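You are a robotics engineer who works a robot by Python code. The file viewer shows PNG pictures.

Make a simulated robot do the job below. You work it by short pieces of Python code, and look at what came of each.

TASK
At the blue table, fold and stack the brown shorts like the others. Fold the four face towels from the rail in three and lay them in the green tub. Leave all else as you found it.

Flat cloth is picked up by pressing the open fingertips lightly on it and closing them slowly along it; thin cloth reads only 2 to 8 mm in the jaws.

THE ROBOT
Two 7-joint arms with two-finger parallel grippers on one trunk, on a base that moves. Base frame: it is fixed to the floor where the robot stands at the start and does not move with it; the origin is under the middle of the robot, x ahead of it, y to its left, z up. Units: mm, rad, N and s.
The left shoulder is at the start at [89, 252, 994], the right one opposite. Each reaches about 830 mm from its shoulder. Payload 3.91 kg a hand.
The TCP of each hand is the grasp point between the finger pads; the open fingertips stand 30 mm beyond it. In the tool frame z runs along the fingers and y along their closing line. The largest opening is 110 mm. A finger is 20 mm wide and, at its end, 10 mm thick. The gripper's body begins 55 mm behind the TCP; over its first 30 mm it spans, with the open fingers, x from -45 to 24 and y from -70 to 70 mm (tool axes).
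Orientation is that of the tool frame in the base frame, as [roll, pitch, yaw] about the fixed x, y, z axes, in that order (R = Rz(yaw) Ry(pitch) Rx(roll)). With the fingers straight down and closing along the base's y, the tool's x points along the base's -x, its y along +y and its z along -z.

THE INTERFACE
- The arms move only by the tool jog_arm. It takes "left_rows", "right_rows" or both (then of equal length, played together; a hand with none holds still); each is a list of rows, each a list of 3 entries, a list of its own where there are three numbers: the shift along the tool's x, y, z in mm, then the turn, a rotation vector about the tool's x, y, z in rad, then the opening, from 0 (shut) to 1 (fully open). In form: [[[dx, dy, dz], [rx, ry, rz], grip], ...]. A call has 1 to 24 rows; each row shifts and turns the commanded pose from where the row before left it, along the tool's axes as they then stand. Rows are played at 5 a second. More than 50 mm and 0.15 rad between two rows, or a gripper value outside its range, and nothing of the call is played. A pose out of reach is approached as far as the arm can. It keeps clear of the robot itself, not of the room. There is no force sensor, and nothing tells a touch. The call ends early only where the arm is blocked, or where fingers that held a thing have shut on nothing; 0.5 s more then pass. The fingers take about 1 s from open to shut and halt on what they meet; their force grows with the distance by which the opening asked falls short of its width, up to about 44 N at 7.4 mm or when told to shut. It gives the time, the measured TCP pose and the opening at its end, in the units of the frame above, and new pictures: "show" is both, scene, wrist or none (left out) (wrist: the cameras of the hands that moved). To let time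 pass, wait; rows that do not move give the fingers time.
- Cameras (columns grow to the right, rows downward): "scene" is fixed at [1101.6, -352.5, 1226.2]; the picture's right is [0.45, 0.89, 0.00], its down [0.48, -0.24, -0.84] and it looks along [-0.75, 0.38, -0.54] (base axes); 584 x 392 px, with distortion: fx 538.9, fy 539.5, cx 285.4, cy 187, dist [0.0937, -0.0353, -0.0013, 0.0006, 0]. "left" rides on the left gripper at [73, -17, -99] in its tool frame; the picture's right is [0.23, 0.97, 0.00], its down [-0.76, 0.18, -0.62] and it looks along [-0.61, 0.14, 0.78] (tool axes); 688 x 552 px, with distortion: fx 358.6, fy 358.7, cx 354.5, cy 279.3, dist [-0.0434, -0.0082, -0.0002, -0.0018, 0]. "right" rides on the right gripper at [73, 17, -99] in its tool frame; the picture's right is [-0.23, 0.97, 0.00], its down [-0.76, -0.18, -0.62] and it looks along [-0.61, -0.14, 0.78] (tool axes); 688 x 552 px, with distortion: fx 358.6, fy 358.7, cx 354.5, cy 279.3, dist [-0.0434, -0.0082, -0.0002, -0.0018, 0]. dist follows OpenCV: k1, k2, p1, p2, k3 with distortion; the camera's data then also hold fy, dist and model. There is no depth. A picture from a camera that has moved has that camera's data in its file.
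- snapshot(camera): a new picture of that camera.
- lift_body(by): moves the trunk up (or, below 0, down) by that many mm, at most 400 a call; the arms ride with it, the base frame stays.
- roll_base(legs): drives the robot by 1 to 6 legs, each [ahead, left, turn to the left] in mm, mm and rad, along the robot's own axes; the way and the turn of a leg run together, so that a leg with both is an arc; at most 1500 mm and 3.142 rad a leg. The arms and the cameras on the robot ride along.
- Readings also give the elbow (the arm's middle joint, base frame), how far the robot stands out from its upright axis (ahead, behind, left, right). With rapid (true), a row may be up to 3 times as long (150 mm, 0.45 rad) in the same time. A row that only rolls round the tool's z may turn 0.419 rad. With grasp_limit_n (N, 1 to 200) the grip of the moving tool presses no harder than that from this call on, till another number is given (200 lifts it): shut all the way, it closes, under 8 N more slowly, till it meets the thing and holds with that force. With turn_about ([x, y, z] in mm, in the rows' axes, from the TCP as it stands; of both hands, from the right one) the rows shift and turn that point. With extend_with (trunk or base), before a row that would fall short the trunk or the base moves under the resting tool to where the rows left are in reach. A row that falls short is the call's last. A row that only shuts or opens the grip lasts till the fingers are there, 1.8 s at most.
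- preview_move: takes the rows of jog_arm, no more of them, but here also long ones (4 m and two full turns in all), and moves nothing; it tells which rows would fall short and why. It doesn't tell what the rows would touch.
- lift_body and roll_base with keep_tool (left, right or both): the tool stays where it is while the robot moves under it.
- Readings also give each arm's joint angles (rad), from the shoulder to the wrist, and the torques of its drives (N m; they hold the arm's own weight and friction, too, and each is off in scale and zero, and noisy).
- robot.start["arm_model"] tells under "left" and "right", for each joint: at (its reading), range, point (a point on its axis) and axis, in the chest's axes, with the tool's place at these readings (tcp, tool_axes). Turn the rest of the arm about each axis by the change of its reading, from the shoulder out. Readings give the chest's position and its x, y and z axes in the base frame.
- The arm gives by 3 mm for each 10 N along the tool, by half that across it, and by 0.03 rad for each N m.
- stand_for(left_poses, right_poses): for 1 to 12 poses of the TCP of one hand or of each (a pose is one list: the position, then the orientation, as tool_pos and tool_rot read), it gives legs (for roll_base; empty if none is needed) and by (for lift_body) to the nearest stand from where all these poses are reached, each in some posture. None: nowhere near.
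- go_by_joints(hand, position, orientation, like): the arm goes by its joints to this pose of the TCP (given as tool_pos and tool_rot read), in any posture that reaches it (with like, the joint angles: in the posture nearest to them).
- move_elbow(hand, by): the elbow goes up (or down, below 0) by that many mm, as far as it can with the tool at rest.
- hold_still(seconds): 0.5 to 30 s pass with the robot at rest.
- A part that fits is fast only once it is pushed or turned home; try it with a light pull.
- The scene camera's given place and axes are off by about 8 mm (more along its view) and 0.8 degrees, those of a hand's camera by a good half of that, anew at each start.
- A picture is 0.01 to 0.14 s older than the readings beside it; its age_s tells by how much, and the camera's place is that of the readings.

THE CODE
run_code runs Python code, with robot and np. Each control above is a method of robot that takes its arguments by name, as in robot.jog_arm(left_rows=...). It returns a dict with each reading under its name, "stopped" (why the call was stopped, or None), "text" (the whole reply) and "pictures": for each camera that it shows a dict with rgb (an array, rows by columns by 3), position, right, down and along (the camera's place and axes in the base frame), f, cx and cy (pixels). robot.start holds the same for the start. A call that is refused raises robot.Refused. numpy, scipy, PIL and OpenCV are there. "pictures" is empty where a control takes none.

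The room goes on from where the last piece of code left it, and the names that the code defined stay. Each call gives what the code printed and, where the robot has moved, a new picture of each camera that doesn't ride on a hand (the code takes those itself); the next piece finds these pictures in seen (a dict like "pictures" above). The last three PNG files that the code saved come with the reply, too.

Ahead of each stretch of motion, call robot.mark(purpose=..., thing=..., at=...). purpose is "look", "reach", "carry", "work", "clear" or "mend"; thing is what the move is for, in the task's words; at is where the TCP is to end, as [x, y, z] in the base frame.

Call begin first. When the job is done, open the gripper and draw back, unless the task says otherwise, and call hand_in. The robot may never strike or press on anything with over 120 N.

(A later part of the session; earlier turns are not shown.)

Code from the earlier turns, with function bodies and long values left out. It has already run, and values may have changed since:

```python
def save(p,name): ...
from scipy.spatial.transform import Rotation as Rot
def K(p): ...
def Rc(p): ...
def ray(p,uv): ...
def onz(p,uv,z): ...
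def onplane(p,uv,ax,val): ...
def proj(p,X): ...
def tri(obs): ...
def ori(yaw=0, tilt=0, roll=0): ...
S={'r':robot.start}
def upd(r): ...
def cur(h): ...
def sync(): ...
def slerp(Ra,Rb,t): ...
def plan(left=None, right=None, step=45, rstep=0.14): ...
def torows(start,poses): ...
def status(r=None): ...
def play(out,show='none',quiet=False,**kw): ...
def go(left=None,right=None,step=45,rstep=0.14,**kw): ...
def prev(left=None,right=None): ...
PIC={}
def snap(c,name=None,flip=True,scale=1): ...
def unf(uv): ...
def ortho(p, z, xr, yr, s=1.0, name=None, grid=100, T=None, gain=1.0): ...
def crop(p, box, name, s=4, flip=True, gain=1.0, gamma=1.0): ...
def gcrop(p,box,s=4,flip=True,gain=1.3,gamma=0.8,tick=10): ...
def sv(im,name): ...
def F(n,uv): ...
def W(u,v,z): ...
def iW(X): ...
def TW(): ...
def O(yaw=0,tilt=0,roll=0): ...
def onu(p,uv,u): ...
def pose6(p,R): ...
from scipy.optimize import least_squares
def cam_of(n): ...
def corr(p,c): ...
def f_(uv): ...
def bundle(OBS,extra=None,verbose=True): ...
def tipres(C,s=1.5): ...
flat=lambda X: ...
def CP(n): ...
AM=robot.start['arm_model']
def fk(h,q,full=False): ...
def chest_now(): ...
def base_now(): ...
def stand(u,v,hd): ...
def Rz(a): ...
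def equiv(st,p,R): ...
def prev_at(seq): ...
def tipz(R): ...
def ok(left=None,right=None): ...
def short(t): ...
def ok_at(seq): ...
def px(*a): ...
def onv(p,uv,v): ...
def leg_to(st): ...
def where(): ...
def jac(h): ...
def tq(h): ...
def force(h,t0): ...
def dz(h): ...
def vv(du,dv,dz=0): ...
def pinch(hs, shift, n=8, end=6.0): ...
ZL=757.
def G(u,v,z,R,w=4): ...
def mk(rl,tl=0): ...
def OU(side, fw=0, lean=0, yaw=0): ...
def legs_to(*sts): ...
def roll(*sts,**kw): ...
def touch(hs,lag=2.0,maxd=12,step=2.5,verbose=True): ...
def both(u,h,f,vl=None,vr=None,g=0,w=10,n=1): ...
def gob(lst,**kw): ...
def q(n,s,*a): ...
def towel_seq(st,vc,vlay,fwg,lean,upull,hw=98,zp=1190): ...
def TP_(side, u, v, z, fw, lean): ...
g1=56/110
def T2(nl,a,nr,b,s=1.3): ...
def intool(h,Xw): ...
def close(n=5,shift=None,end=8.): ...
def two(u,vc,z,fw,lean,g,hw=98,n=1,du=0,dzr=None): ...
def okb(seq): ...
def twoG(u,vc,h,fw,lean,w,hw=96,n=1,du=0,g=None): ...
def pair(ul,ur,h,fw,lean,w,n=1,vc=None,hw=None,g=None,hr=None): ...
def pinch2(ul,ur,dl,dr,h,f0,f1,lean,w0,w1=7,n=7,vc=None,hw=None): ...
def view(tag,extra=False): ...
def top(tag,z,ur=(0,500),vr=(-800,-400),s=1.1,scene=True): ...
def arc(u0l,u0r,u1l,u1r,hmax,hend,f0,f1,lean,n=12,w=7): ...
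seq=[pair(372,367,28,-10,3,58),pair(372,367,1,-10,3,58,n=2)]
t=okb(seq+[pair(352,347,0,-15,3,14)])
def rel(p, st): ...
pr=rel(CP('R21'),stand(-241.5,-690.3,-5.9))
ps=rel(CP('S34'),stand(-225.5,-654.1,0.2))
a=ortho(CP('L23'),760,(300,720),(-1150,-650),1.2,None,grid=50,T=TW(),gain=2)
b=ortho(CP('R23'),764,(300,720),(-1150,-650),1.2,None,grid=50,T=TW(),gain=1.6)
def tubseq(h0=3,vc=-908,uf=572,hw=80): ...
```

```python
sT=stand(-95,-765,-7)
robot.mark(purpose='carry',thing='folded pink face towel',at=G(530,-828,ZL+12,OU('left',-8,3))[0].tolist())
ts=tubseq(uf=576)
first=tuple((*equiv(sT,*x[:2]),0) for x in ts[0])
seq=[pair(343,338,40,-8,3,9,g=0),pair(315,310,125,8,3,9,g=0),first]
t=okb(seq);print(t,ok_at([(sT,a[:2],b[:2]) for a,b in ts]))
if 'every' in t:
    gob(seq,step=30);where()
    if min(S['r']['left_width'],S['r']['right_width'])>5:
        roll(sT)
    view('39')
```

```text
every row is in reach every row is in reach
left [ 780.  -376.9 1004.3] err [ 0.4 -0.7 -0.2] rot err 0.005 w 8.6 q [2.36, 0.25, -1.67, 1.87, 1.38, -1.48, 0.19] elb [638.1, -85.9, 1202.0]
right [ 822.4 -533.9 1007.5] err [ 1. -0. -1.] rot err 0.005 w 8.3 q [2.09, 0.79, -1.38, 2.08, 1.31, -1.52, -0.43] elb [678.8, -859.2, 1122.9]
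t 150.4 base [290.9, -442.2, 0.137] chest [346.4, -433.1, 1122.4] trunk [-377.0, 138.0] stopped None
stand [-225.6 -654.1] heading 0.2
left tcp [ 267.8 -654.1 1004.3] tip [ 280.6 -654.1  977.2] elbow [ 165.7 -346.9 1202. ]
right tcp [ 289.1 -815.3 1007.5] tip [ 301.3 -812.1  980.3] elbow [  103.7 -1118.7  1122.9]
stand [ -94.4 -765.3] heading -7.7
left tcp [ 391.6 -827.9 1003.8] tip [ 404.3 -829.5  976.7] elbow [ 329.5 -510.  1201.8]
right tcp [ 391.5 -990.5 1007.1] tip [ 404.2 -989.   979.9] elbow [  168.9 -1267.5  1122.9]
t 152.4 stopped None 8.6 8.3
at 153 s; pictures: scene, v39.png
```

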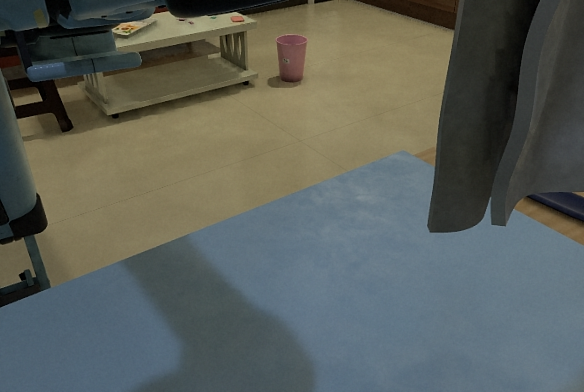

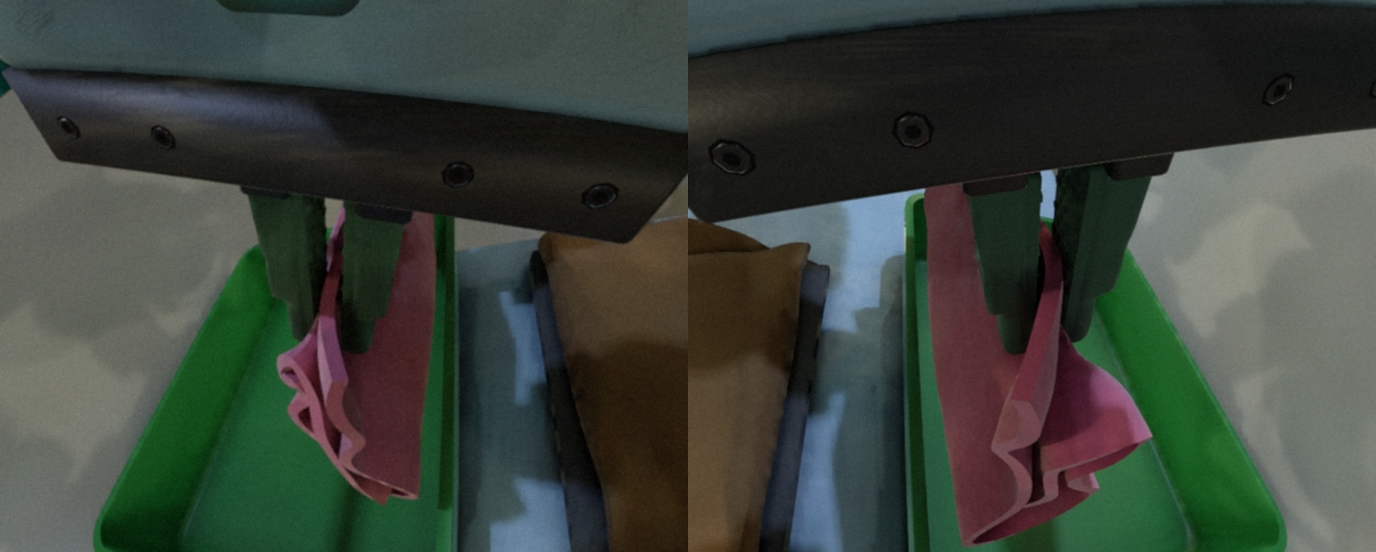

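```python
def tubseq(h0=3,vc=-908,uf=580,hw=80):
    ue=uf-46
    P_=lambda u,h,f,w=9,n=1:pair(u,u+2,h,f,3,w,vc=vc,hw=hw,g=0 if w<10 else None,n=n)
    return [P_(ue-128,215,25),P_(ue-88,200,24),P_(ue-86,h0+104,18),P_(ue-45,h0+60,6),P_(ue,h0+10,-8),P_(ue+22,h0+14,0,54,3),P_(ue+28,h0+50,8,58),P_(ue-110,200,25,70)]
ts=tubseq()
t=okb(ts[1:]);print(t)
if 'every' in t:
    gob(ts[1:5],step=25,rstep=0.1);where();view('40')
```

```text
every row is in reach
left [1070.  -513.   803.1] err [-0.7 -1.   1.3] rot err 0.011 w 8.3 q [1.88, -0.17, -1.64, 0.38, 1.66, -1.45, -0.9] elb [820.9, -365.9, 1050.0]
right [1094.4 -672.9  807.1] err [0.1 0.5 1.3] rot err 0.008 w 8.3 q [1.86, 0.08, -1.48, 0.5, 1.49, -1.53, -1.28] elb [832.9, -779.2, 1046.0]
t 156.4 base [435.8, -535.3, -0.002] chest [487.4, -532.7, 1122.5] trunk [-377.0, 137.0] stopped None
stand [ -94.3 -765.6] heading -7.7
left tcp [ 537.3 -827.3  803.1] tip [ 533.4 -828.9  773.4] elbow [ 309.8 -648.6 1050. ]
right tcp [ 540.3 -989.1  807.1] tip [ 536.4 -987.4  777.4] elbow [  267.1 -1059.8  1046. ]
at 156 s; pictures: scene, v40.png
```

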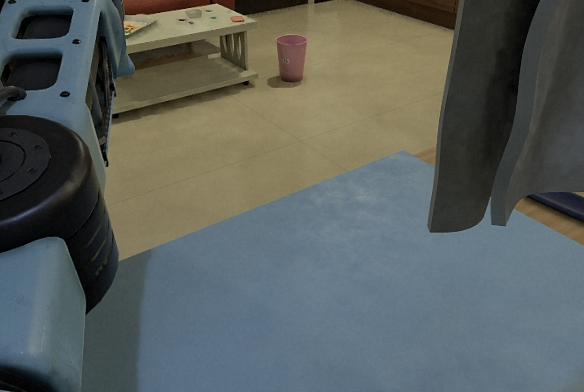

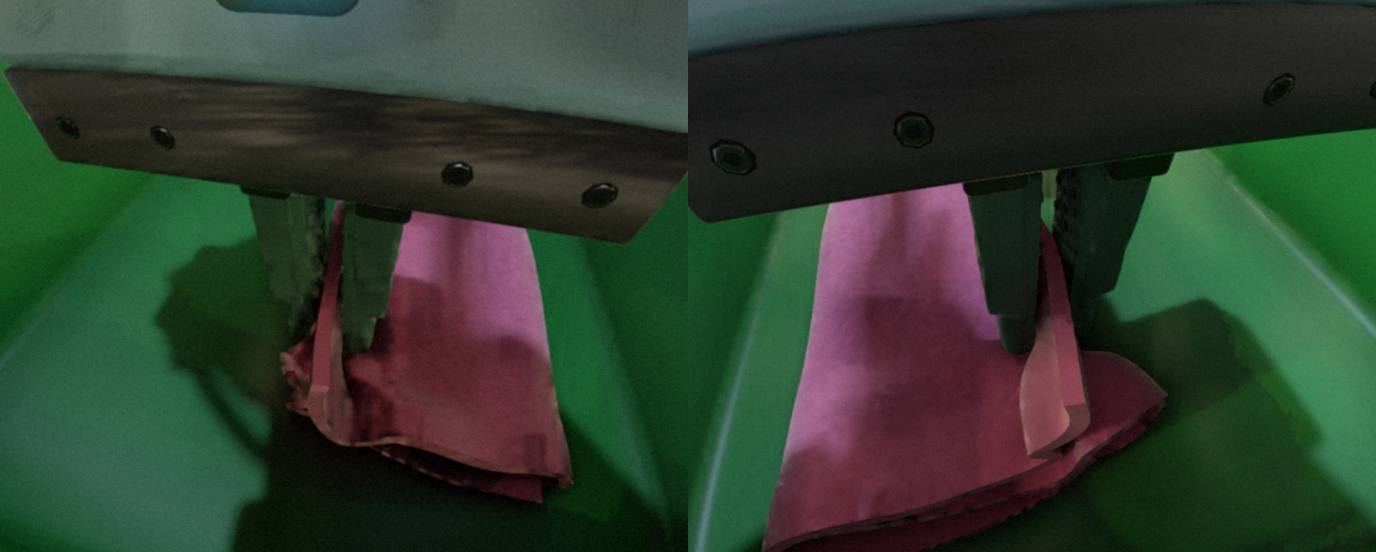

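```python
def tubrel(h0=3,vc=-908,uf=580,hw=80):
    ue=uf-46
    P_=lambda u,h,f,w=9,n=1:pair(u,u+2,h,f,3,w,vc=vc,hw=hw,g=0 if w<10 else None,n=n)
    return [P_(ue+20,h0+16,0,48,3),P_(ue+48,h0+24,10,48,2),P_(ue+40,h0+65,16,54),P_(ue-70,170,22,70)]
robot.mark(purpose='clear',thing='pink face towel in the green tub',at=G(464,-828,ZL+170,OU('left',22,3))[0].tolist())
seq=tubrel();t=okb(seq);print(t)
if 'every' in t:
    gob(seq,step=35);where();view('41');top('41',775,(330,700),(-1130,-690),1.4,scene=False)
```

```text
every row is in reach
left [ 984.7 -523.1  971.5] err [-1.4  0.2  0.5] rot err 0.001 w 70.4 q [2.32, 0.24, -1.76, 1.66, 1.41, -1.35, 0.0] elb [826.0, -229.2, 1186.9]
right [1008.5 -685.2  975. ] err [-1.2 -0.5  0. ] rot err 0.007 w 69.4 q [2.09, 0.68, -1.48, 1.82, 1.31, -1.42, -0.56] elb [784.1, -970.0, 1119.0]
t 159.2 base [435.8, -535.3, -0.002] chest [487.7, -532.9, 1122.2] trunk [-377.0, 137.0] stopped None
stand [ -94.3 -765.6] heading -7.7
left tcp [ 451.4 -826.1  971.5] tip [ 462.7 -827.6  943.7] elbow [ 333.  -513.8 1186.9]
right tcp [ 453.6 -989.9  975. ] tip [ 464.9 -988.4  947.3] elbow [  193.5 -1242.5  1119. ]
at 161 s; pictures: scene, v41.png, t41.png
```

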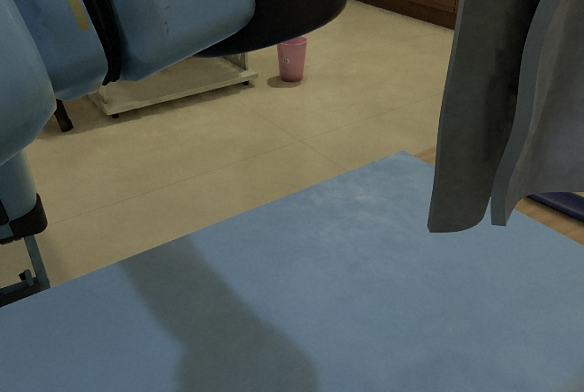

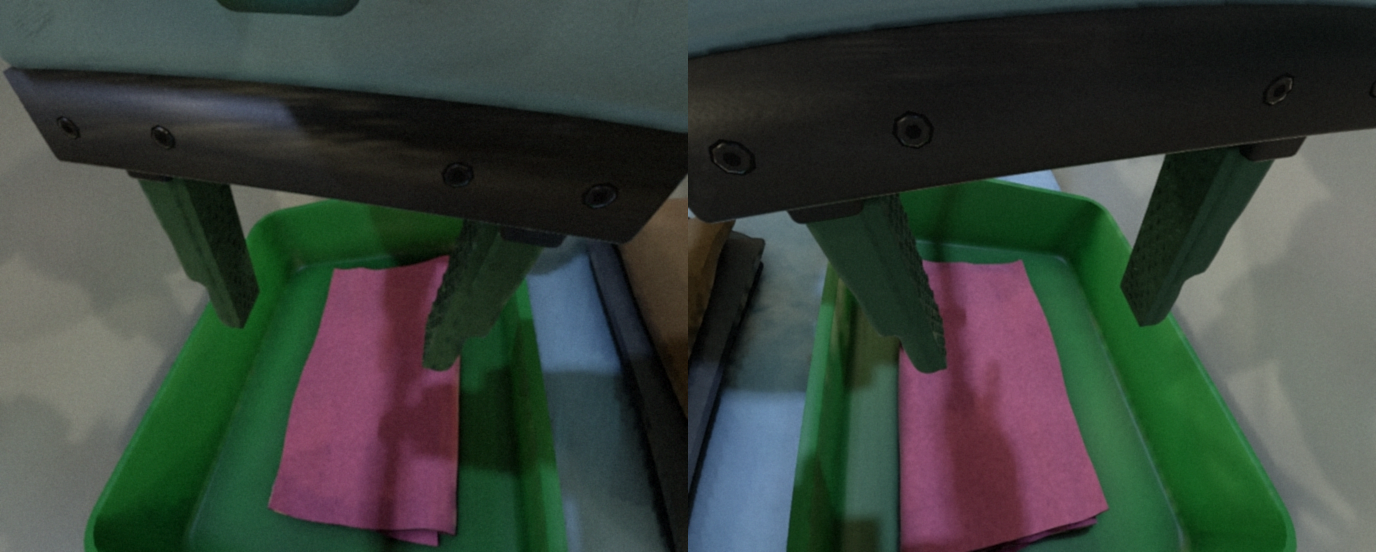

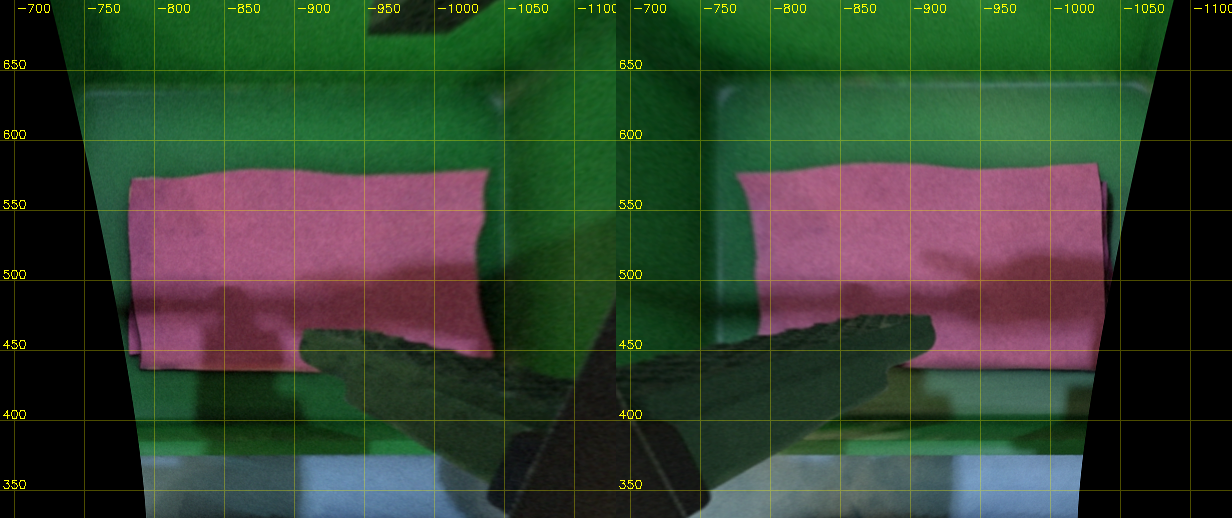

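```python
def two(u,vc,z,fw,lean,g,hw=98,n=1,du=0,dzr=0):
    return (*TP_('left',u,vc+hw,z,fw,lean),g,n),(*TP_('right',u+du,vc-hw,z+dzr,fw,lean),g,n)
vt=-962
pre=[two(330,vt+15,1010,65,14,0.6),two(390,vt,1025,108,25,g1),two(428,vt,1045,135,25,g1)]
rest=[two(503,vt,1118,138,25,g1,hw=90),two(410,vt,1140,122,25,0),two(290,vt+20,1185,95,25,0),two(185,vt+70,1205,62,25,0)]
for st_ in [(-260,-765,-9),(-245,-765,-9)]:
    print(st_,ok_at([(stand(*st_),a[:2],b[:2]) for a,b in pre+rest])[:200])
```

```text
(-260, -765, -9) left hand would fall short: row 7 (row 7: the arm would meet the robot's body; short by 19.0 mm and 0.087 rad; the last pose is in reach with the trunk moved by 50.0 mm; with extend_with the robot loo
(-245, -765, -9) left hand would fall short: row 7 (row 7: the arm would meet the robot's body; short by 27.0 mm and 0.14 rad; the last pose is in reach with the trunk moved by 50.0 mm; with extend_with the robot look
at 161 s; pictures: scene
```

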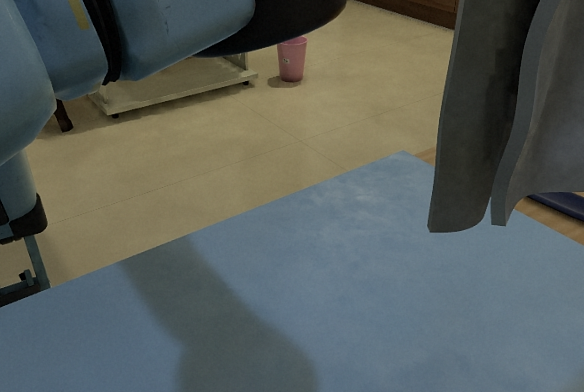

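```python
robot.mark(purpose='reach',thing='teal face towel',at=TP_('left',503,vt+90,1118,138,25)[0].tolist())
roll(stand(-260,-765,-9))
t=okb(pre);print(t)
if 'every' in t:
    gob(pre);where();view('42')
```

```text
time_s: 168.6
left_tool_pos: [881.6, -546.6, 971.6]
left_tool_rot: [2.758, 0.049, 1.668]
left_width: 70.4
left_joint angles: [2.318, 0.241, -1.765, 1.66, 1.408, -1.354, 0.0]
left_joint torques: [19.22, 1.0, 10.27, -1.76, -0.65, 0.15, -0.06]
left_elbow: [727.0, -250.0, 1187.2]
right_tool_pos: [902.6, -708.6, 975.8]
right_tool_rot: [-2.756, 0.051, -1.435]
right_width: 69.4
right_joint angles: [2.087, 0.677, -1.471, 1.81, 1.311, -1.419, -0.567]
right_joint torques: [14.14, -0.73, 6.3, -0.04, -0.34, 0.42, -0.02]
right_elbow: [674.1, -989.0, 1119.1]
trunk travel left (down, up): [-377.0, 137.0]
robot x, y, heading: [329.5, -544.9, -0.012]
stands out: [630.0, 300.0, 360.0, 500.0]
chest position: [383.6, -548.8, 1122.5]
chest axes: [[0.8763, -0.0104, -0.4816], [0.0122, 0.9999, 0.0005], [0.4816, -0.0063, 0.8764]]
stopped in leg 1: the robot was blocked; the commanded pose is now the measured one
stand [-200.9 -761. ] heading -8.3
left tcp [ 346.1 -835.7  971.6] tip [ 357.3 -837.5  943.8] elbow [ 232.1 -521.3 1187.2]
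right tcp [ 345.5 -999.1  975.8] tip [ 356.8 -997.6  948. ] elbow [   81.9 -1246.8  1119.1]
t 168.6 stopped stopped in leg 1: the robot was blocked; the commanded pose is now the measured one 70.4 69.4
every row is in reach
left [ 945.5 -553.1 1025.1] err [-0.3  0.7 -0.7] rot err 0.005 w 57.3 q [2.07, 0.2, -2.23, 1.55, -0.91, -1.6, 0.5] elb [736.3, -258.8, 1091.8]
right [ 975.7 -773.3 1025.5] err [ 0.6 -0.1 -0.3] rot err 0.005 w 57.6 q [0.95, 0.08, 0.1, 1.46, -0.91, 0.8, -0.59] elb [569.0, -830.1, 827.1]
t 172.5 base [329.4, -544.5, -0.012] chest [384.1, -547.7, 1122.4] trunk [-377.0, 137.0] stopped None
stand [-201.  -760.6] heading -8.3
left tcp [ 408.6 -850.6 1025.1] tip [ 427.8 -863.2 1044.4] elbow [ 240.2 -531.2 1091.8]
right tcp [  409.4 -1072.9  1025.5] tip [  428.7 -1060.1  1044.7] elbow [   -1.2 -1075.4   827.1]
at 173 s; pictures: scene, v42.png
```

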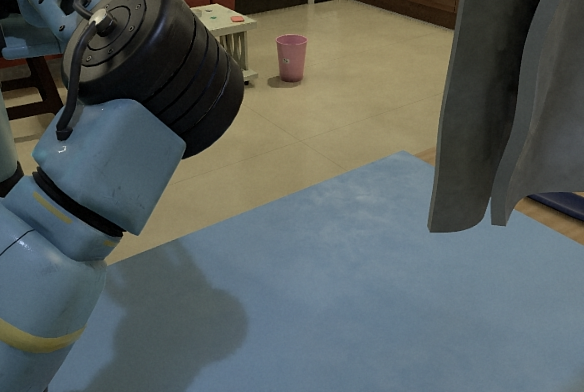

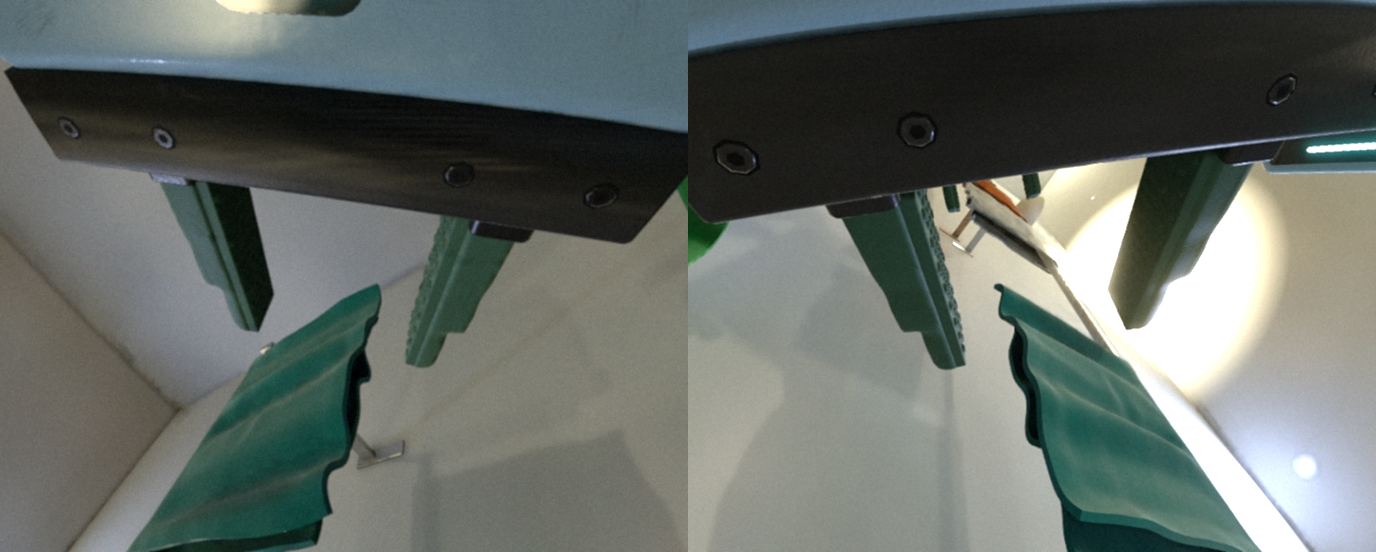

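```python
sv(gcrop(PIC['L21'],(420,170,688,552),3,gain=2.0,gamma=0.8),'c1')
sv(gcrop(PIC['R21'],(0,190,280,552),3,gain=1.8,gamma=0.8),'c2')
print('seat/post joint',tri([(CP('L21'),q('',1.3,(665,548))[0]),(CP('R3'),q('',1.5,(492,488))[0])]))
print(iW(tri([(CP('L21'),q('',1.3,(665,548))[0]),(CP('R3'),q('',1.5,(492,488))[0])])[0]))
print('foot',iW(tri([(CP('L21'),q('',1.3,(575,598))[0]),(CP('R3'),q('',1.5,(488,630))[0])])[0]))
for v in (-1000,-1020,-1040): print(v,onv(CP('L21'),q('',1.3,(850,292),(858,320)),v))
sv(gcrop(PIC['S42'],(0,0,300,392),2.5,flip=False,gain=1.5),'c3')
```

```text
seat/post joint (array([ 291.6, -822.7,  432.4]), [array([ 3.3, -0. ]), array([-1.9,  1.7])])
[ -275.3 -1031.3   432.4]
foot [ -246.3 -1045.3   -12.1]
-1000 [[ -183.4 -1000.    968.4]
 [ -201.6 -1000.    948.4]]
-1020 [[ -199.5 -1020.    953.8]
 [ -219.2 -1020.    932.1]]
-1040 [[ -215.6 -1040.    939.1]
 [ -236.7 -1040.    915.8]]
at 173 s; pictures: c1.png, c2.png, c3.png
```

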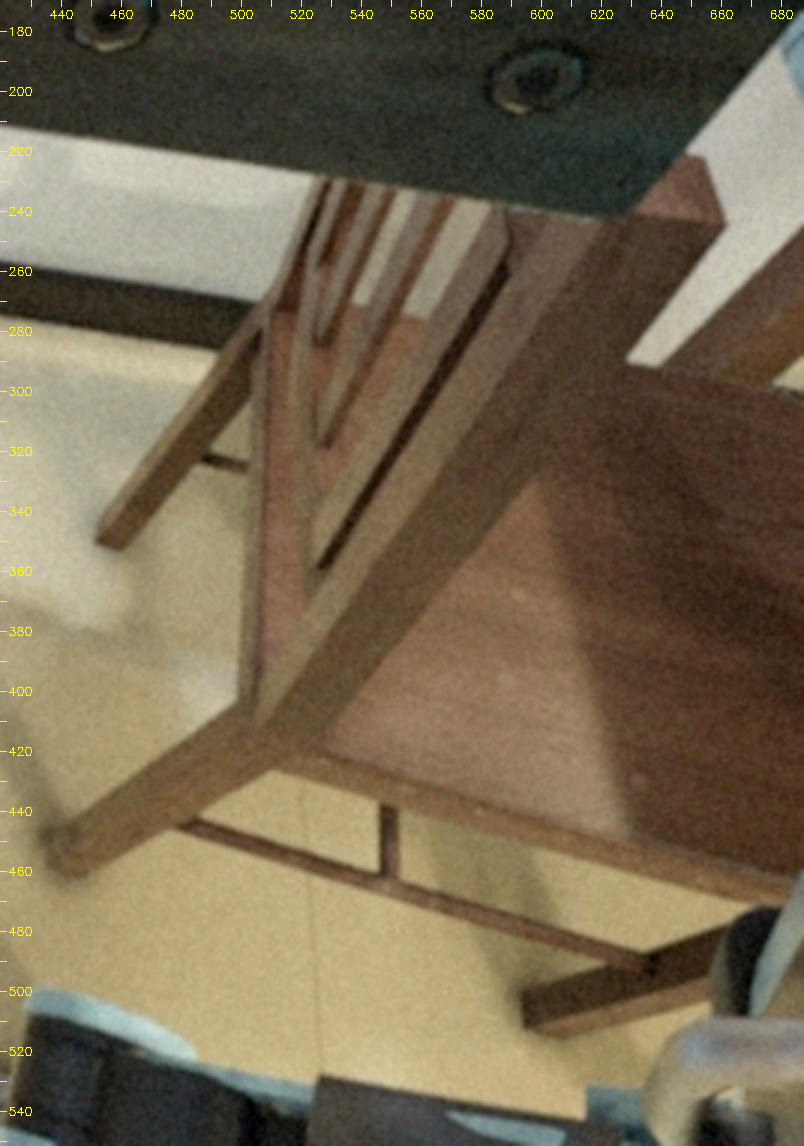

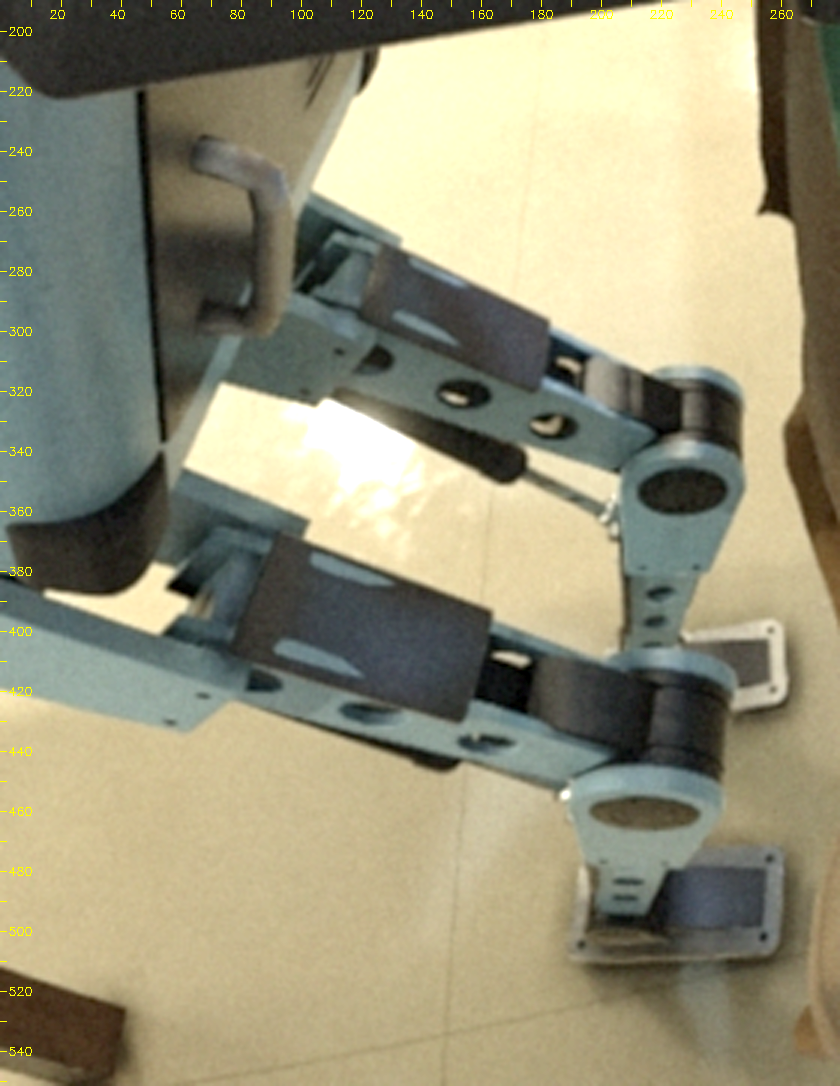

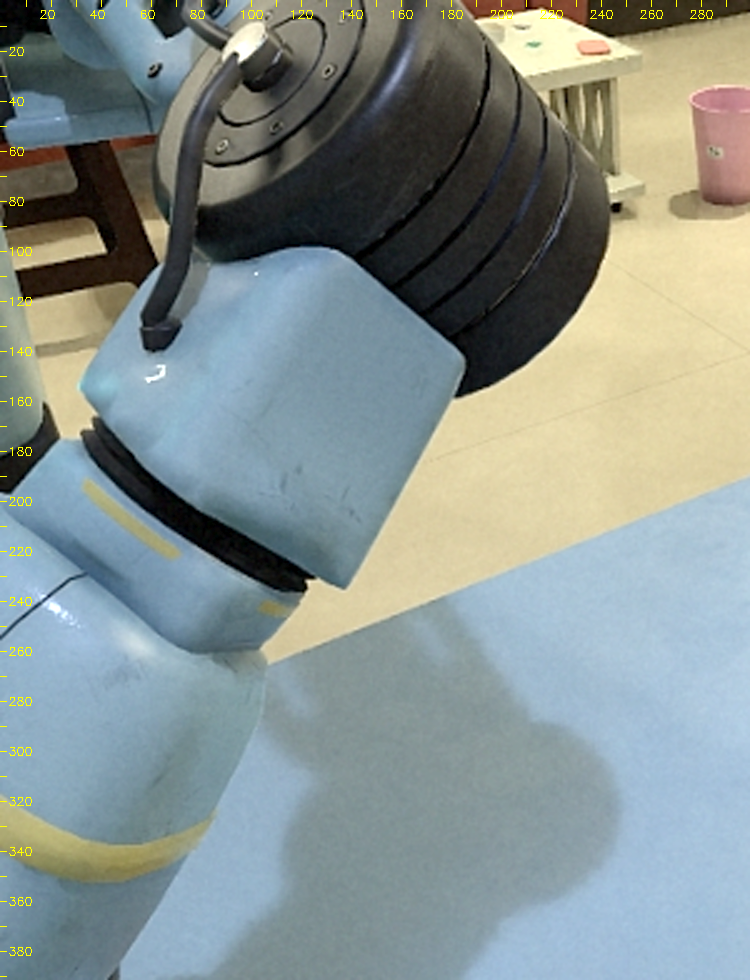

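```python
a=gcrop(PIC['S39'],(0,0,220,130),3,flip=False,gain=2.2);b=gcrop(PIC['S42'],(0,0,220,130),3,flip=False,gain=1.6)
c=gcrop(PIC['S34'],(0,0,220,130),3,flip=False,gain=2.2);d=gcrop(PIC['S41'],(0,0,220,130),3,flip=False,gain=2.2)
sv(np.vstack([np.hstack([a,b]),np.hstack([c,d])]),'c1')
p39=rel(CP('S39'),stand(-94.4,-765.3,-7.7));p34=rel(CP('S34'),stand(-225.5,-654.1,0.2))
for x in (-100,-50,0,50,100): print(x,onplane(p39,[(143,62),(30,80)],0,x))
print(tri([(p39,np.array((143,62))),(p34,np.array((172,22)))]))
```

```text
-100 [[-100.   338.5  964.2]
 [-100.   190.6  961.5]]
-50 [[-50.  328.3 981.5]
 [-50.  190.1 979. ]]
0 [[  0.  318.  998.8]
 [  0.  189.6 996.4]]
50 [[  50.   307.8 1016.1]
 [  50.   189.  1013.9]]
100 [[ 100.   297.6 1033.4]
 [ 100.   188.5 1031.4]]
(array([  0.8, 319.2, 994.3]), [array([1.7, 3.6]), array([-1.4, -2.9])])
at 173 s; pictures: c1.png
```

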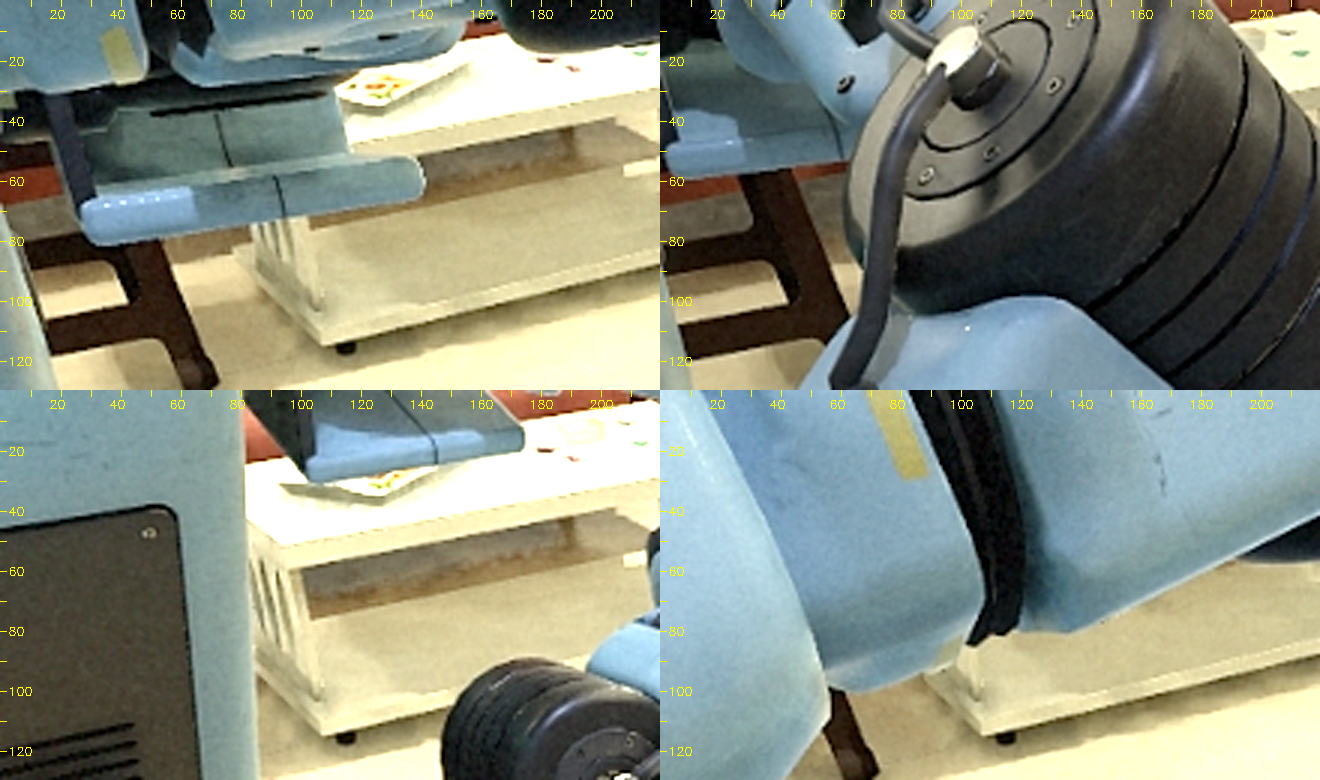

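```python
def wfk(h,qv,ch=None):
    cp,cR=ch or chest_now(); p,R,pts,ax=fk(h,qv); return cp+cR@p,cR@R,cp+pts@cR.T
def swivel(h,pts):
    s,e,w=pts[1],pts[3],pts[5]; a=(w-s)/np.linalg.norm(w-s); d=np.array([0,0,-1.]); d=d-a*(a@d); d/=np.linalg.norm(d)
    o=np.cross(a,d)*(1 if h=='left' else -1); r=e-s
    return np.degrees(np.arctan2(r@o,r@d))
def ik(h,p,R,q0,sw=None,ch=None):
    lo,hi=np.array(AM[h]['range']).T
    def res(qv):
        pp,RR,pts=wfk(h,qv,ch)
        r=list(pp-p)+list(300*Rot.from_matrix(R.T@RR).as_rotvec())+list(0.3*(qv-q0))
        if sw is not None: r.append(2*(swivel(h,pts)-sw))
        return r
    s=least_squares(res,np.clip(q0,lo+1e-3,hi-1e-3),bounds=(lo,hi)); return s.x,np.linalg.norm(s.fun[:6])
qn=np.array(S['r']['right_joint angles'])
print('now swivel',swivel('right',wfk('right',qn)[2]),'left',swivel('left',wfk('left',np.array(S['r']['left_joint angles']))[2]))
for nm,(a,b) in [('hover',pre[-1]),('grasp',rest[0]),('p1',rest[1]),('p2',rest[2])]:
    print(nm)
    for seed in (qn,np.array([1.5,0.6,-1.2,1.3,-1.5,-0.8,0.7])):
        q0=seed
        for sw in ([0,20,40,60,90] if seed is qn else [90,60,40,20]):
            q0,e=ik('right',b[0],b[1],q0,sw); print('  ',sw,np.round(q0,2).tolist(),'%.1f'%e,iW(wfk('right',q0)[2][3]))
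print(okb(rest[:3]+[two(250,-880,1205,65,25,0)]))
```

```text
now swivel 1.4039534995734795 left 119.8016497709258
hover
   0 [0.95, 0.06, 0.12, 1.47, -0.93, 0.81, -0.58] 0.0 [   -0.4 -1070.5   826.7]
   20 [0.96, 0.28, -0.15, 1.47, -0.48, 0.65, -0.85] 0.0 [  -14.  -1134.8   837.3]
   40 [1.03, 0.5, -0.44, 1.47, 0.11, 0.61, -1.26] 0.0 [  -16.9 -1194.    867.7]
   60 [1.18, 0.68, -0.8, 1.47, 0.65, 0.7, -1.63] 0.0 [   -8.9 -1240.8   914.4]
   90 [1.6, 0.82, -1.49, 1.47, 1.23, 0.99, -1.91] 0.0 [   21.3 -1276.2  1002. ]
   90 [1.6, 0.82, -1.49, 1.47, -1.92, -0.99, 1.23] 0.0 [   21.4 -1276.1  1001.9]
   60 [1.18, 0.68, -0.8, 1.47, -2.49, -0.7, 1.51] 0.0 [   -8.8 -1240.7   914.3]
   40 [1.05, 0.54, -0.52, 1.48, -2.86, -0.61, 1.75] 4.9 [  -16.1 -1205.2   876.4]
   20 [1.02, 0.49, -0.47, 1.5, -2.86, -0.57, 1.71] 21.7 [  -18.1 -1189.9   864.2]
grasp
   0 [1.26, 0.05, 0.06, 1.16, -0.87, 0.8, -0.68] 0.0 [   78.2 -1078.6   892. ]
   20 [1.28, 0.24, -0.24, 1.16, -0.41, 0.68, -0.92] 0.0 [   69.  -1129.3   900.8]
   40 [1.35, 0.41, -0.56, 1.16, 0.13, 0.65, -1.24] 0.0 [   65.4 -1174.9   926.1]
   60 [1.49, 0.54, -0.93, 1.16, 0.65, 0.73, -1.53] 0.0 [   67.7 -1209.9   964.8]
   90 [1.81, 0.63, -1.55, 1.16, 1.23, 0.97, -1.76] 0.0 [   81.7 -1233.8  1037.7]
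   90 [1.81, 0.63, -1.55, 1.16, -1.91, -0.97, 1.38] 0.0 [   81.8 -1233.7  1037.6]
   60 [1.49, 0.54, -0.93, 1.16, -2.5, -0.73, 1.62] 0.0 [   67.8 -1209.8   964.9]
   40 [1.37, 0.44, -0.64, 1.17, -2.86, -0.65, 1.81] 4.4 [   64.9 -1182.6   932. ]
   20 [1.33, 0.4, -0.58, 1.21, -2.86, -0.61, 1.76] 21.1 [   62.5 -1170.7   919.3]
p1
   0 [1.01, 0.08, 0.14, 1.85, -1.71, 0.7, 0.39] 0.0 [   14.2 -1080.5   837.6]
   20 [1.0, 0.35, -0.08, 1.85, -1.54, 0.41, 0.42] 0.0 [   -7.9 -1158.4   851.6]
   40 [1.06, 0.61, -0.33, 1.85, -1.05, 0.13, 0.13] 0.0 [  -22.5 -1228.3   892. ]
   60 [1.24, 0.84, -0.67, 1.85, -1.87, -0.2, 1.14] 0.0 [  -27.7 -1282.1   953.9]
   90 [1.84, 1.04, -1.51, 1.85, -1.47, -0.62, 1.03] 0.0 [  -17.  -1318.7  1070.1]
   90 [1.84, 1.04, -1.51, 1.85, -1.47, -0.62, 1.03] 0.0 [  -17.  -1318.7  1070.1]
   60 [1.24, 0.84, -0.67, 1.85, -1.88, -0.2, 1.14] 0.0 [  -27.7 -1282.1   953.9]
   40 [1.06, 0.61, -0.33, 1.85, -1.05, 0.13, 0.13] 0.0 [  -22.5 -1228.3   892. ]
   20 [1.0, 0.35, -0.08, 1.85, -1.54, 0.41, 0.42] 0.0 [   -7.9 -1158.4   851.6]
p2
   0 [1.13, 0.15, 0.21, 2.41, -2.29, 1.43, 1.47] 0.0 [   39.  -1110.6   864.2]
   20 [1.08, 0.46, 0.07, 2.41, -2.25, 1.18, 1.69] 0.0 [   -2.5 -1199.5   881.2]
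   40 [1.09, 0.78, -0.08, 2.41, -2.28, 0.92, 1.94] 0.0 [  -45.2 -1275.1   930.1]
   60 [1.19, 1.09, -0.32, 2.41, -2.42, 0.68, 2.27] 0.0 [  -83.9 -1328.2  1005. ]
   90 [2.29, 1.38, -1.57, 2.41, -2.86, 0.46, 2.97] 5.7 [ -122.1 -1353.5  1133.1]
   90 [2.5, 1.37, -1.82, 2.41, 0.12, -0.45, 0.0] 0.0 [ -124.2 -1352.7  1145.7]
   60 [1.19, 1.09, -0.32, 2.41, 0.72, -0.68, -0.87] 0.0 [  -83.8 -1328.2  1005.1]
   40 [1.09, 0.78, -0.09, 2.41, 0.86, -0.92, -1.2] 0.0 [  -45.1 -1275.1   930.2]
   20 [1.08, 0.46, 0.07, 2.41, 0.89, -1.18, -1.45] 0.0 [   -2.4 -1199.6   881.3]
left hand would fall short: row 4 (row 4: the arm would meet the robot's body; short by 14.0 mm and 0.087 rad; the last pose is in reach with the trunk moved by 50.0 mm; with extend_with the robot looks for a place from which the rows are in reach)
at 173 s; pictures: scene
```

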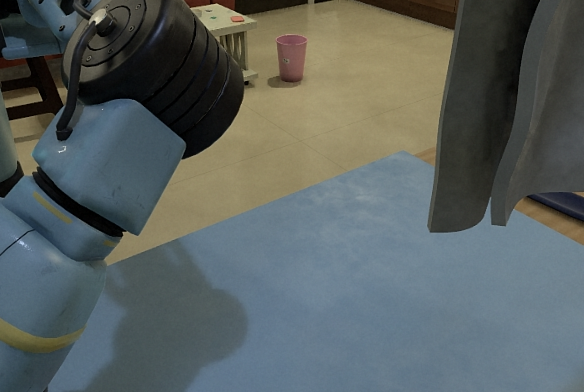

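```python
print('left corner',T2('L42',(331,514),'R42',(309,286),1))
print('right corner',T2('L42',(378,285),'R42',(390,513),1))
print('left w/ L1',iW(tri([(CP('L42'),q('',1,(331,514))[0]),(CP('L1'),q('',1.5,(950,619))[0])])[0]))
print('left w/ R25',iW(tri([(CP('L42'),q('',1,(331,514))[0]),(CP('R25'),q('',1.3,(600,658))[0])])[0]))
print('right w/ L24',iW(tri([(CP('R42'),q('',1,(390,513))[0]),(CP('L24'),q('',1.3,(508,280))[0])])[0]))
for z in (1098,1108):
    print('L',iW(onz(CP('L42'),q('',1,(331,514),(327,478),(346,455),(348,420),(352,370),(363,325),(378,285)),z)).tolist())
    print('R',iW(onz(CP('R42'),q('',1,(390,513),(371,490),(360,450),(350,410),(338,360),(309,286)),z)).tolist())
a=gcrop(PIC['L42'],(240,270,420,552),3,gain=1.8);b=gcrop(PIC['R42'],(290,270,470,552),3,gain=1.5);sv(np.hstack([a,b]),'c1')
```

```text
left corner (array([ 501.5, -848.4, 1111.7]), [array([11.5,  4.1]), array([ 5.8, -1.2])])
right corner (array([  493.8, -1081.1,  1105.9]), [array([6.7, 2.2]), array([16. , -4.7])])
left w/ L1 [ 489.9 -840.3 1095.3]
left w/ R25 [ 501.7 -847.9 1107.4]
right w/ L24 [  493.4 -1082.6  1102.8]
L [[496.6825953060569, -840.5944183636709, 1098.0], [489.2043463670367, -853.7824808098113, 1098.0], [498.5811686708447, -873.6948746702468, 1098.0], [494.6275368340868, -894.5748240736618, 1098.0], [488.6291586174066, -932.6167062837194, 1098.0], [488.926559139868, -987.9663095532915, 1098.0], [496.2523039821885, -1071.5037454250353, 1098.0]]
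R [[478.96364925069696, -1089.211802214401, 1098.0], [484.6196852588628, -1075.8410392712278, 1098.0], [483.7692191973964, -1056.0748017481087, 1098.0], [482.1229502987717, -1032.3330797756344, 1098.0], [479.1291997930021, -994.1624889743437, 1098.0], [483.597392176155, -888.3231609880793, 1098.0]]
L [[506.24779147880434, -848.3582299820829, 1108.0], [498.15894556009596, -862.623094118461, 1108.0], [508.3013828393438, -884.1613294892145, 1108.0], [504.0249380448986, -906.7461210482913, 1108.0], [497.53679388808996, -947.8941125318614, 1108.0], [497.8584770818362, -1007.7629957637536, 1108.0], [505.7823669860775, -1098.1212404170906, 1108.0]]
R [[486.2630633419386, -1083.0183547343274, 1108.0], [492.377433717652, -1068.564097950532, 1108.0], [491.45805051636523, -1047.1961121427707, 1108.0], [489.6783769482205, -1021.5304902677798, 1108.0], [486.4420291989617, -980.2667625825363, 1108.0], [491.27229956872145, -865.8507916286176, 1108.0]]
at 173 s; pictures: c1.png
```

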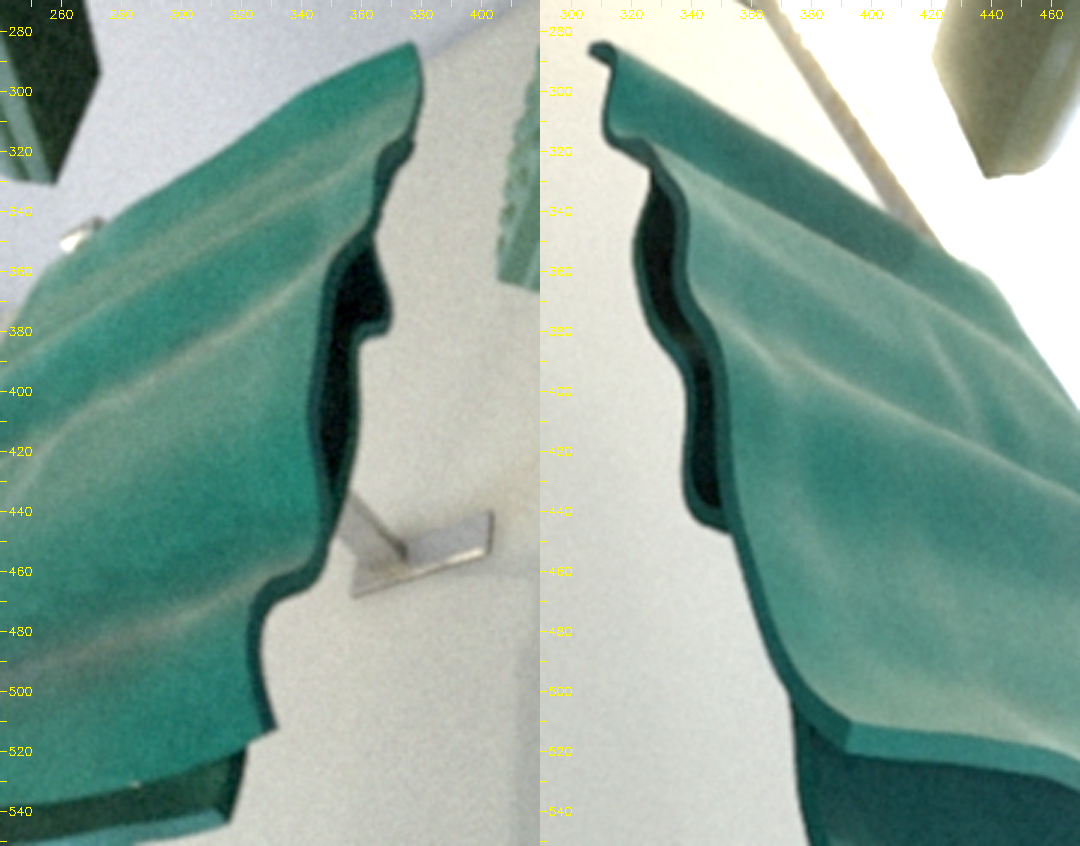

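```python
vt=-964.5
seq=[two(470,vt,1085,138,25,g1,hw=91,du=-4),two(505,vt,1123,138,25,g1,hw=91,du=-6)]
t=okb(seq);print(t)
if 'every' in t:
    r=gob(seq,step=28);where()
    if not r['stopped']:
        ez=S['r']['right_elbow'][2]
        if ez<935:
            r=upd(robot.move_elbow(hand='right',by=float(950-ez)));status();where()
        view('43')
```

```text
every row is in reach
left [1024.3 -553.2 1102.1] err [-0.1 -0.3 -0.7] rot err 0.005 w 57.3 q [2.13, 0.18, -2.12, 1.29, -0.92, -1.34, 0.63] elb [737.9, -266.9, 1116.0]
right [1046.3 -758.8 1102.9] err [0.4 0.4 0.1] rot err 0.003 w 57.6 q [1.26, 0.05, 0.08, 1.19, -0.91, 0.8, -0.64] elb [648.0, -821.9, 891.0]
t 174.1 base [329.4, -544.5, -0.012] chest [384.2, -547.8, 1122.1] trunk [-377.0, 137.0] stopped None
stand [-201.  -760.6] heading -8.3
left tcp [ 486.7 -861.1 1102.1] tip [ 504.9 -873.9 1122.3] elbow [ 240.7 -539.5 1116. ]
right tcp [  481.3 -1067.8  1102.9] tip [  499.4 -1055.1  1123.1] elbow [   78.2 -1077.7   891. ]
left [1024.5 -552.6 1102.7] err [ 0.1  0.3 -0.1] rot err 0.003 w 57.3 q [2.13, 0.18, -2.12, 1.29, -0.92, -1.34, 0.62] elb [738.2, -266.0, 1116.0]
right [1046.3 -759.  1102.6] err [ 0.4  0.2 -0.2] rot err 0.004 w 57.6 q [1.43, 0.51, -0.77, 1.19, 0.45, 0.67, -1.41] elb [650.1, -947.0, 948.1]
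t 176.3 base [329.4, -544.5, -0.012] chest [384.4, -547.9, 1121.4] trunk [-377.0, 137.0] stopped None
stand [-201.  -760.6] heading -8.3
left tcp [ 487.  -860.6 1102.7] tip [ 505.2 -873.3 1122.9] elbow [ 241.1 -538.6 1116. ]
right tcp [  481.3 -1068.   1102.6] tip [  499.4 -1055.2  1122.8] elbow [   63.7 -1202.    948.1]
at 176 s; pictures: scene, v43.png
```

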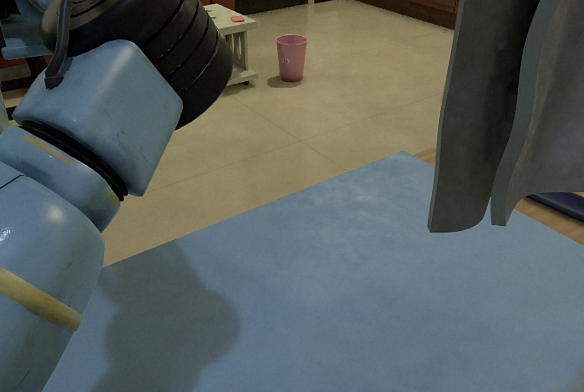

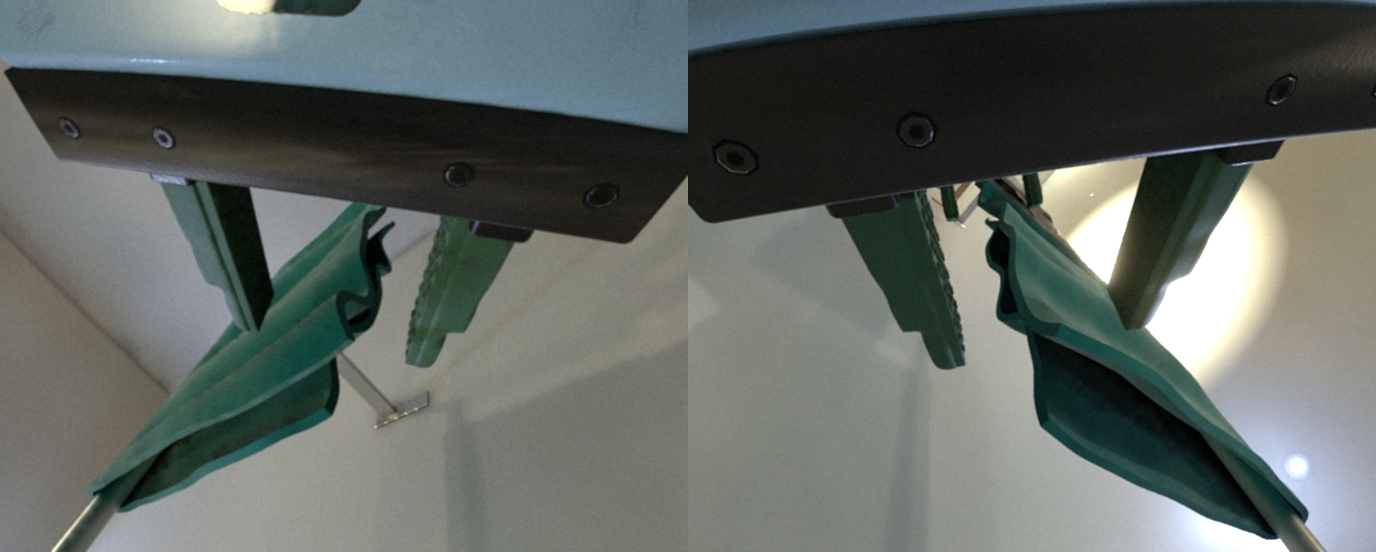

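```python
Xl,e=T2('L42',(331,514),'L43',(350,340),1);dl=intool('left',Xl);print('left corner',Xl,dl)
Xr,e=T2('R42',(392,515),'R43',(370,331),1);dr=intool('right',Xr);print('right corner',Xr,dr)
Xb,e=T2('L42',(316,542),'L43',(330,413),1);db=intool('left',Xb);print('left back',Xb,db)
if db[2]>33 and max(dl[2],dr[2])<18:
    close(5,vv(-2,0,3));view('44')
```

```text
left corner [ 501.5 -845.  1104.8] [18.9 -9.4  3.6]
right corner [  489.5 -1081.3  1111.8] [17.2 -0.   5.6]
left back [ 523.2 -848.4 1134.1] [31.3 -5.8 37.9]
left [1022.7 -553.2 1106.4] err [ 0.3 -0.1  0.6] rot err 0.003 w 2.9 q [2.14, 0.18, -2.12, 1.3, -0.92, -1.34, 0.61] elb [738.0, -264.8, 1118.0]
right [1044.6 -759.4 1105.7] err [ 0.7  0.1 -0.1] rot err 0.004 w 2.6 q [1.43, 0.51, -0.76, 1.2, 0.44, 0.66, -1.41] elb [648.9, -948.9, 947.9]
t 183.8 base [329.4, -544.5, -0.012] chest [384.4, -547.9, 1121.4] trunk [-377.0, 137.0] stopped None
at 184 s; pictures: scene, v44.png
```

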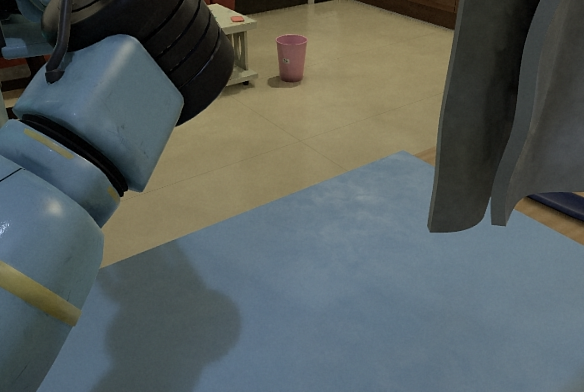

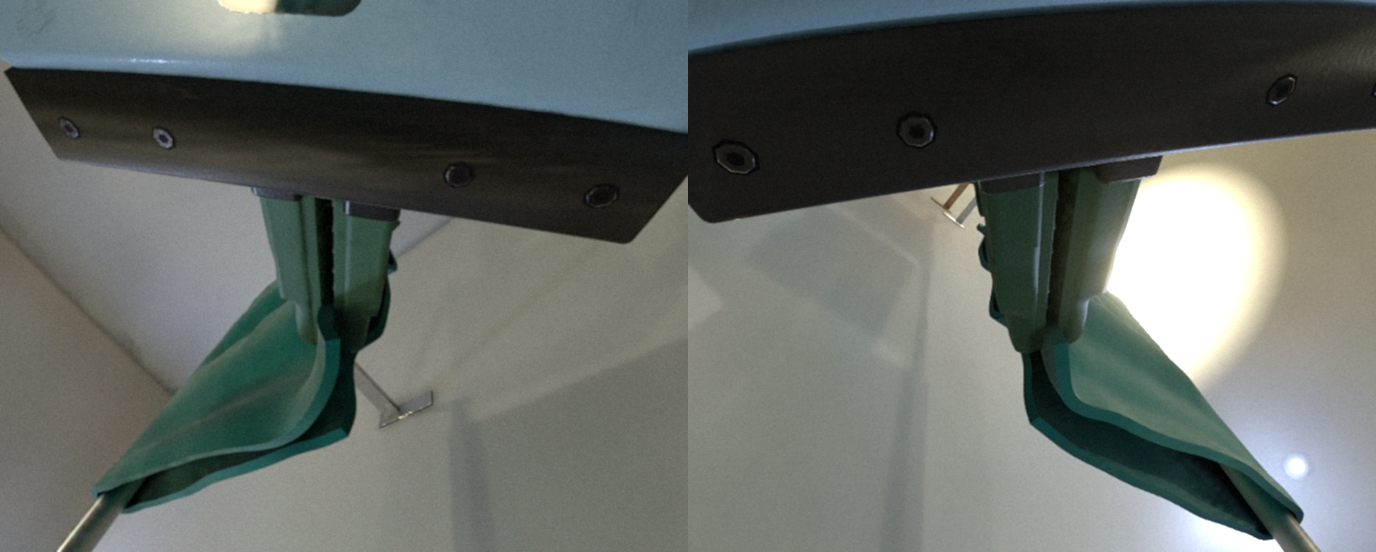

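```python
robot.mark(purpose='carry',thing='teal face towel',at=TP_('left',290,-420,780,32,25)[0].tolist())
seq=[two(425,vt+5,1150,120,25,0,hw=95),two(335,vt+35,1190,95,25,0,hw=96),two(270,-870,1208,65,25,0,hw=96)]
t=okb(seq);print(t)
if 'every' in t:
    for s_ in seq:
        r=gob([s_],step=35,rstep=0.12)
        e=iW(S['r']['right_elbow']);print('elbow',e)
        if r['stopped'] or (e[0]<-70 and e[2]<1030) or e[2]<850: break
    where();view('45')
```

```text
left hand would fall short: row 3 (row 3: the arm would meet the robot's body; short by 6.0 mm and 0.035 rad; the last pose is in reach with the trunk moved by 50.0 mm; with extend_with the robot looks for a place from which the rows are in reach)
at 184 s; pictures: scene
```

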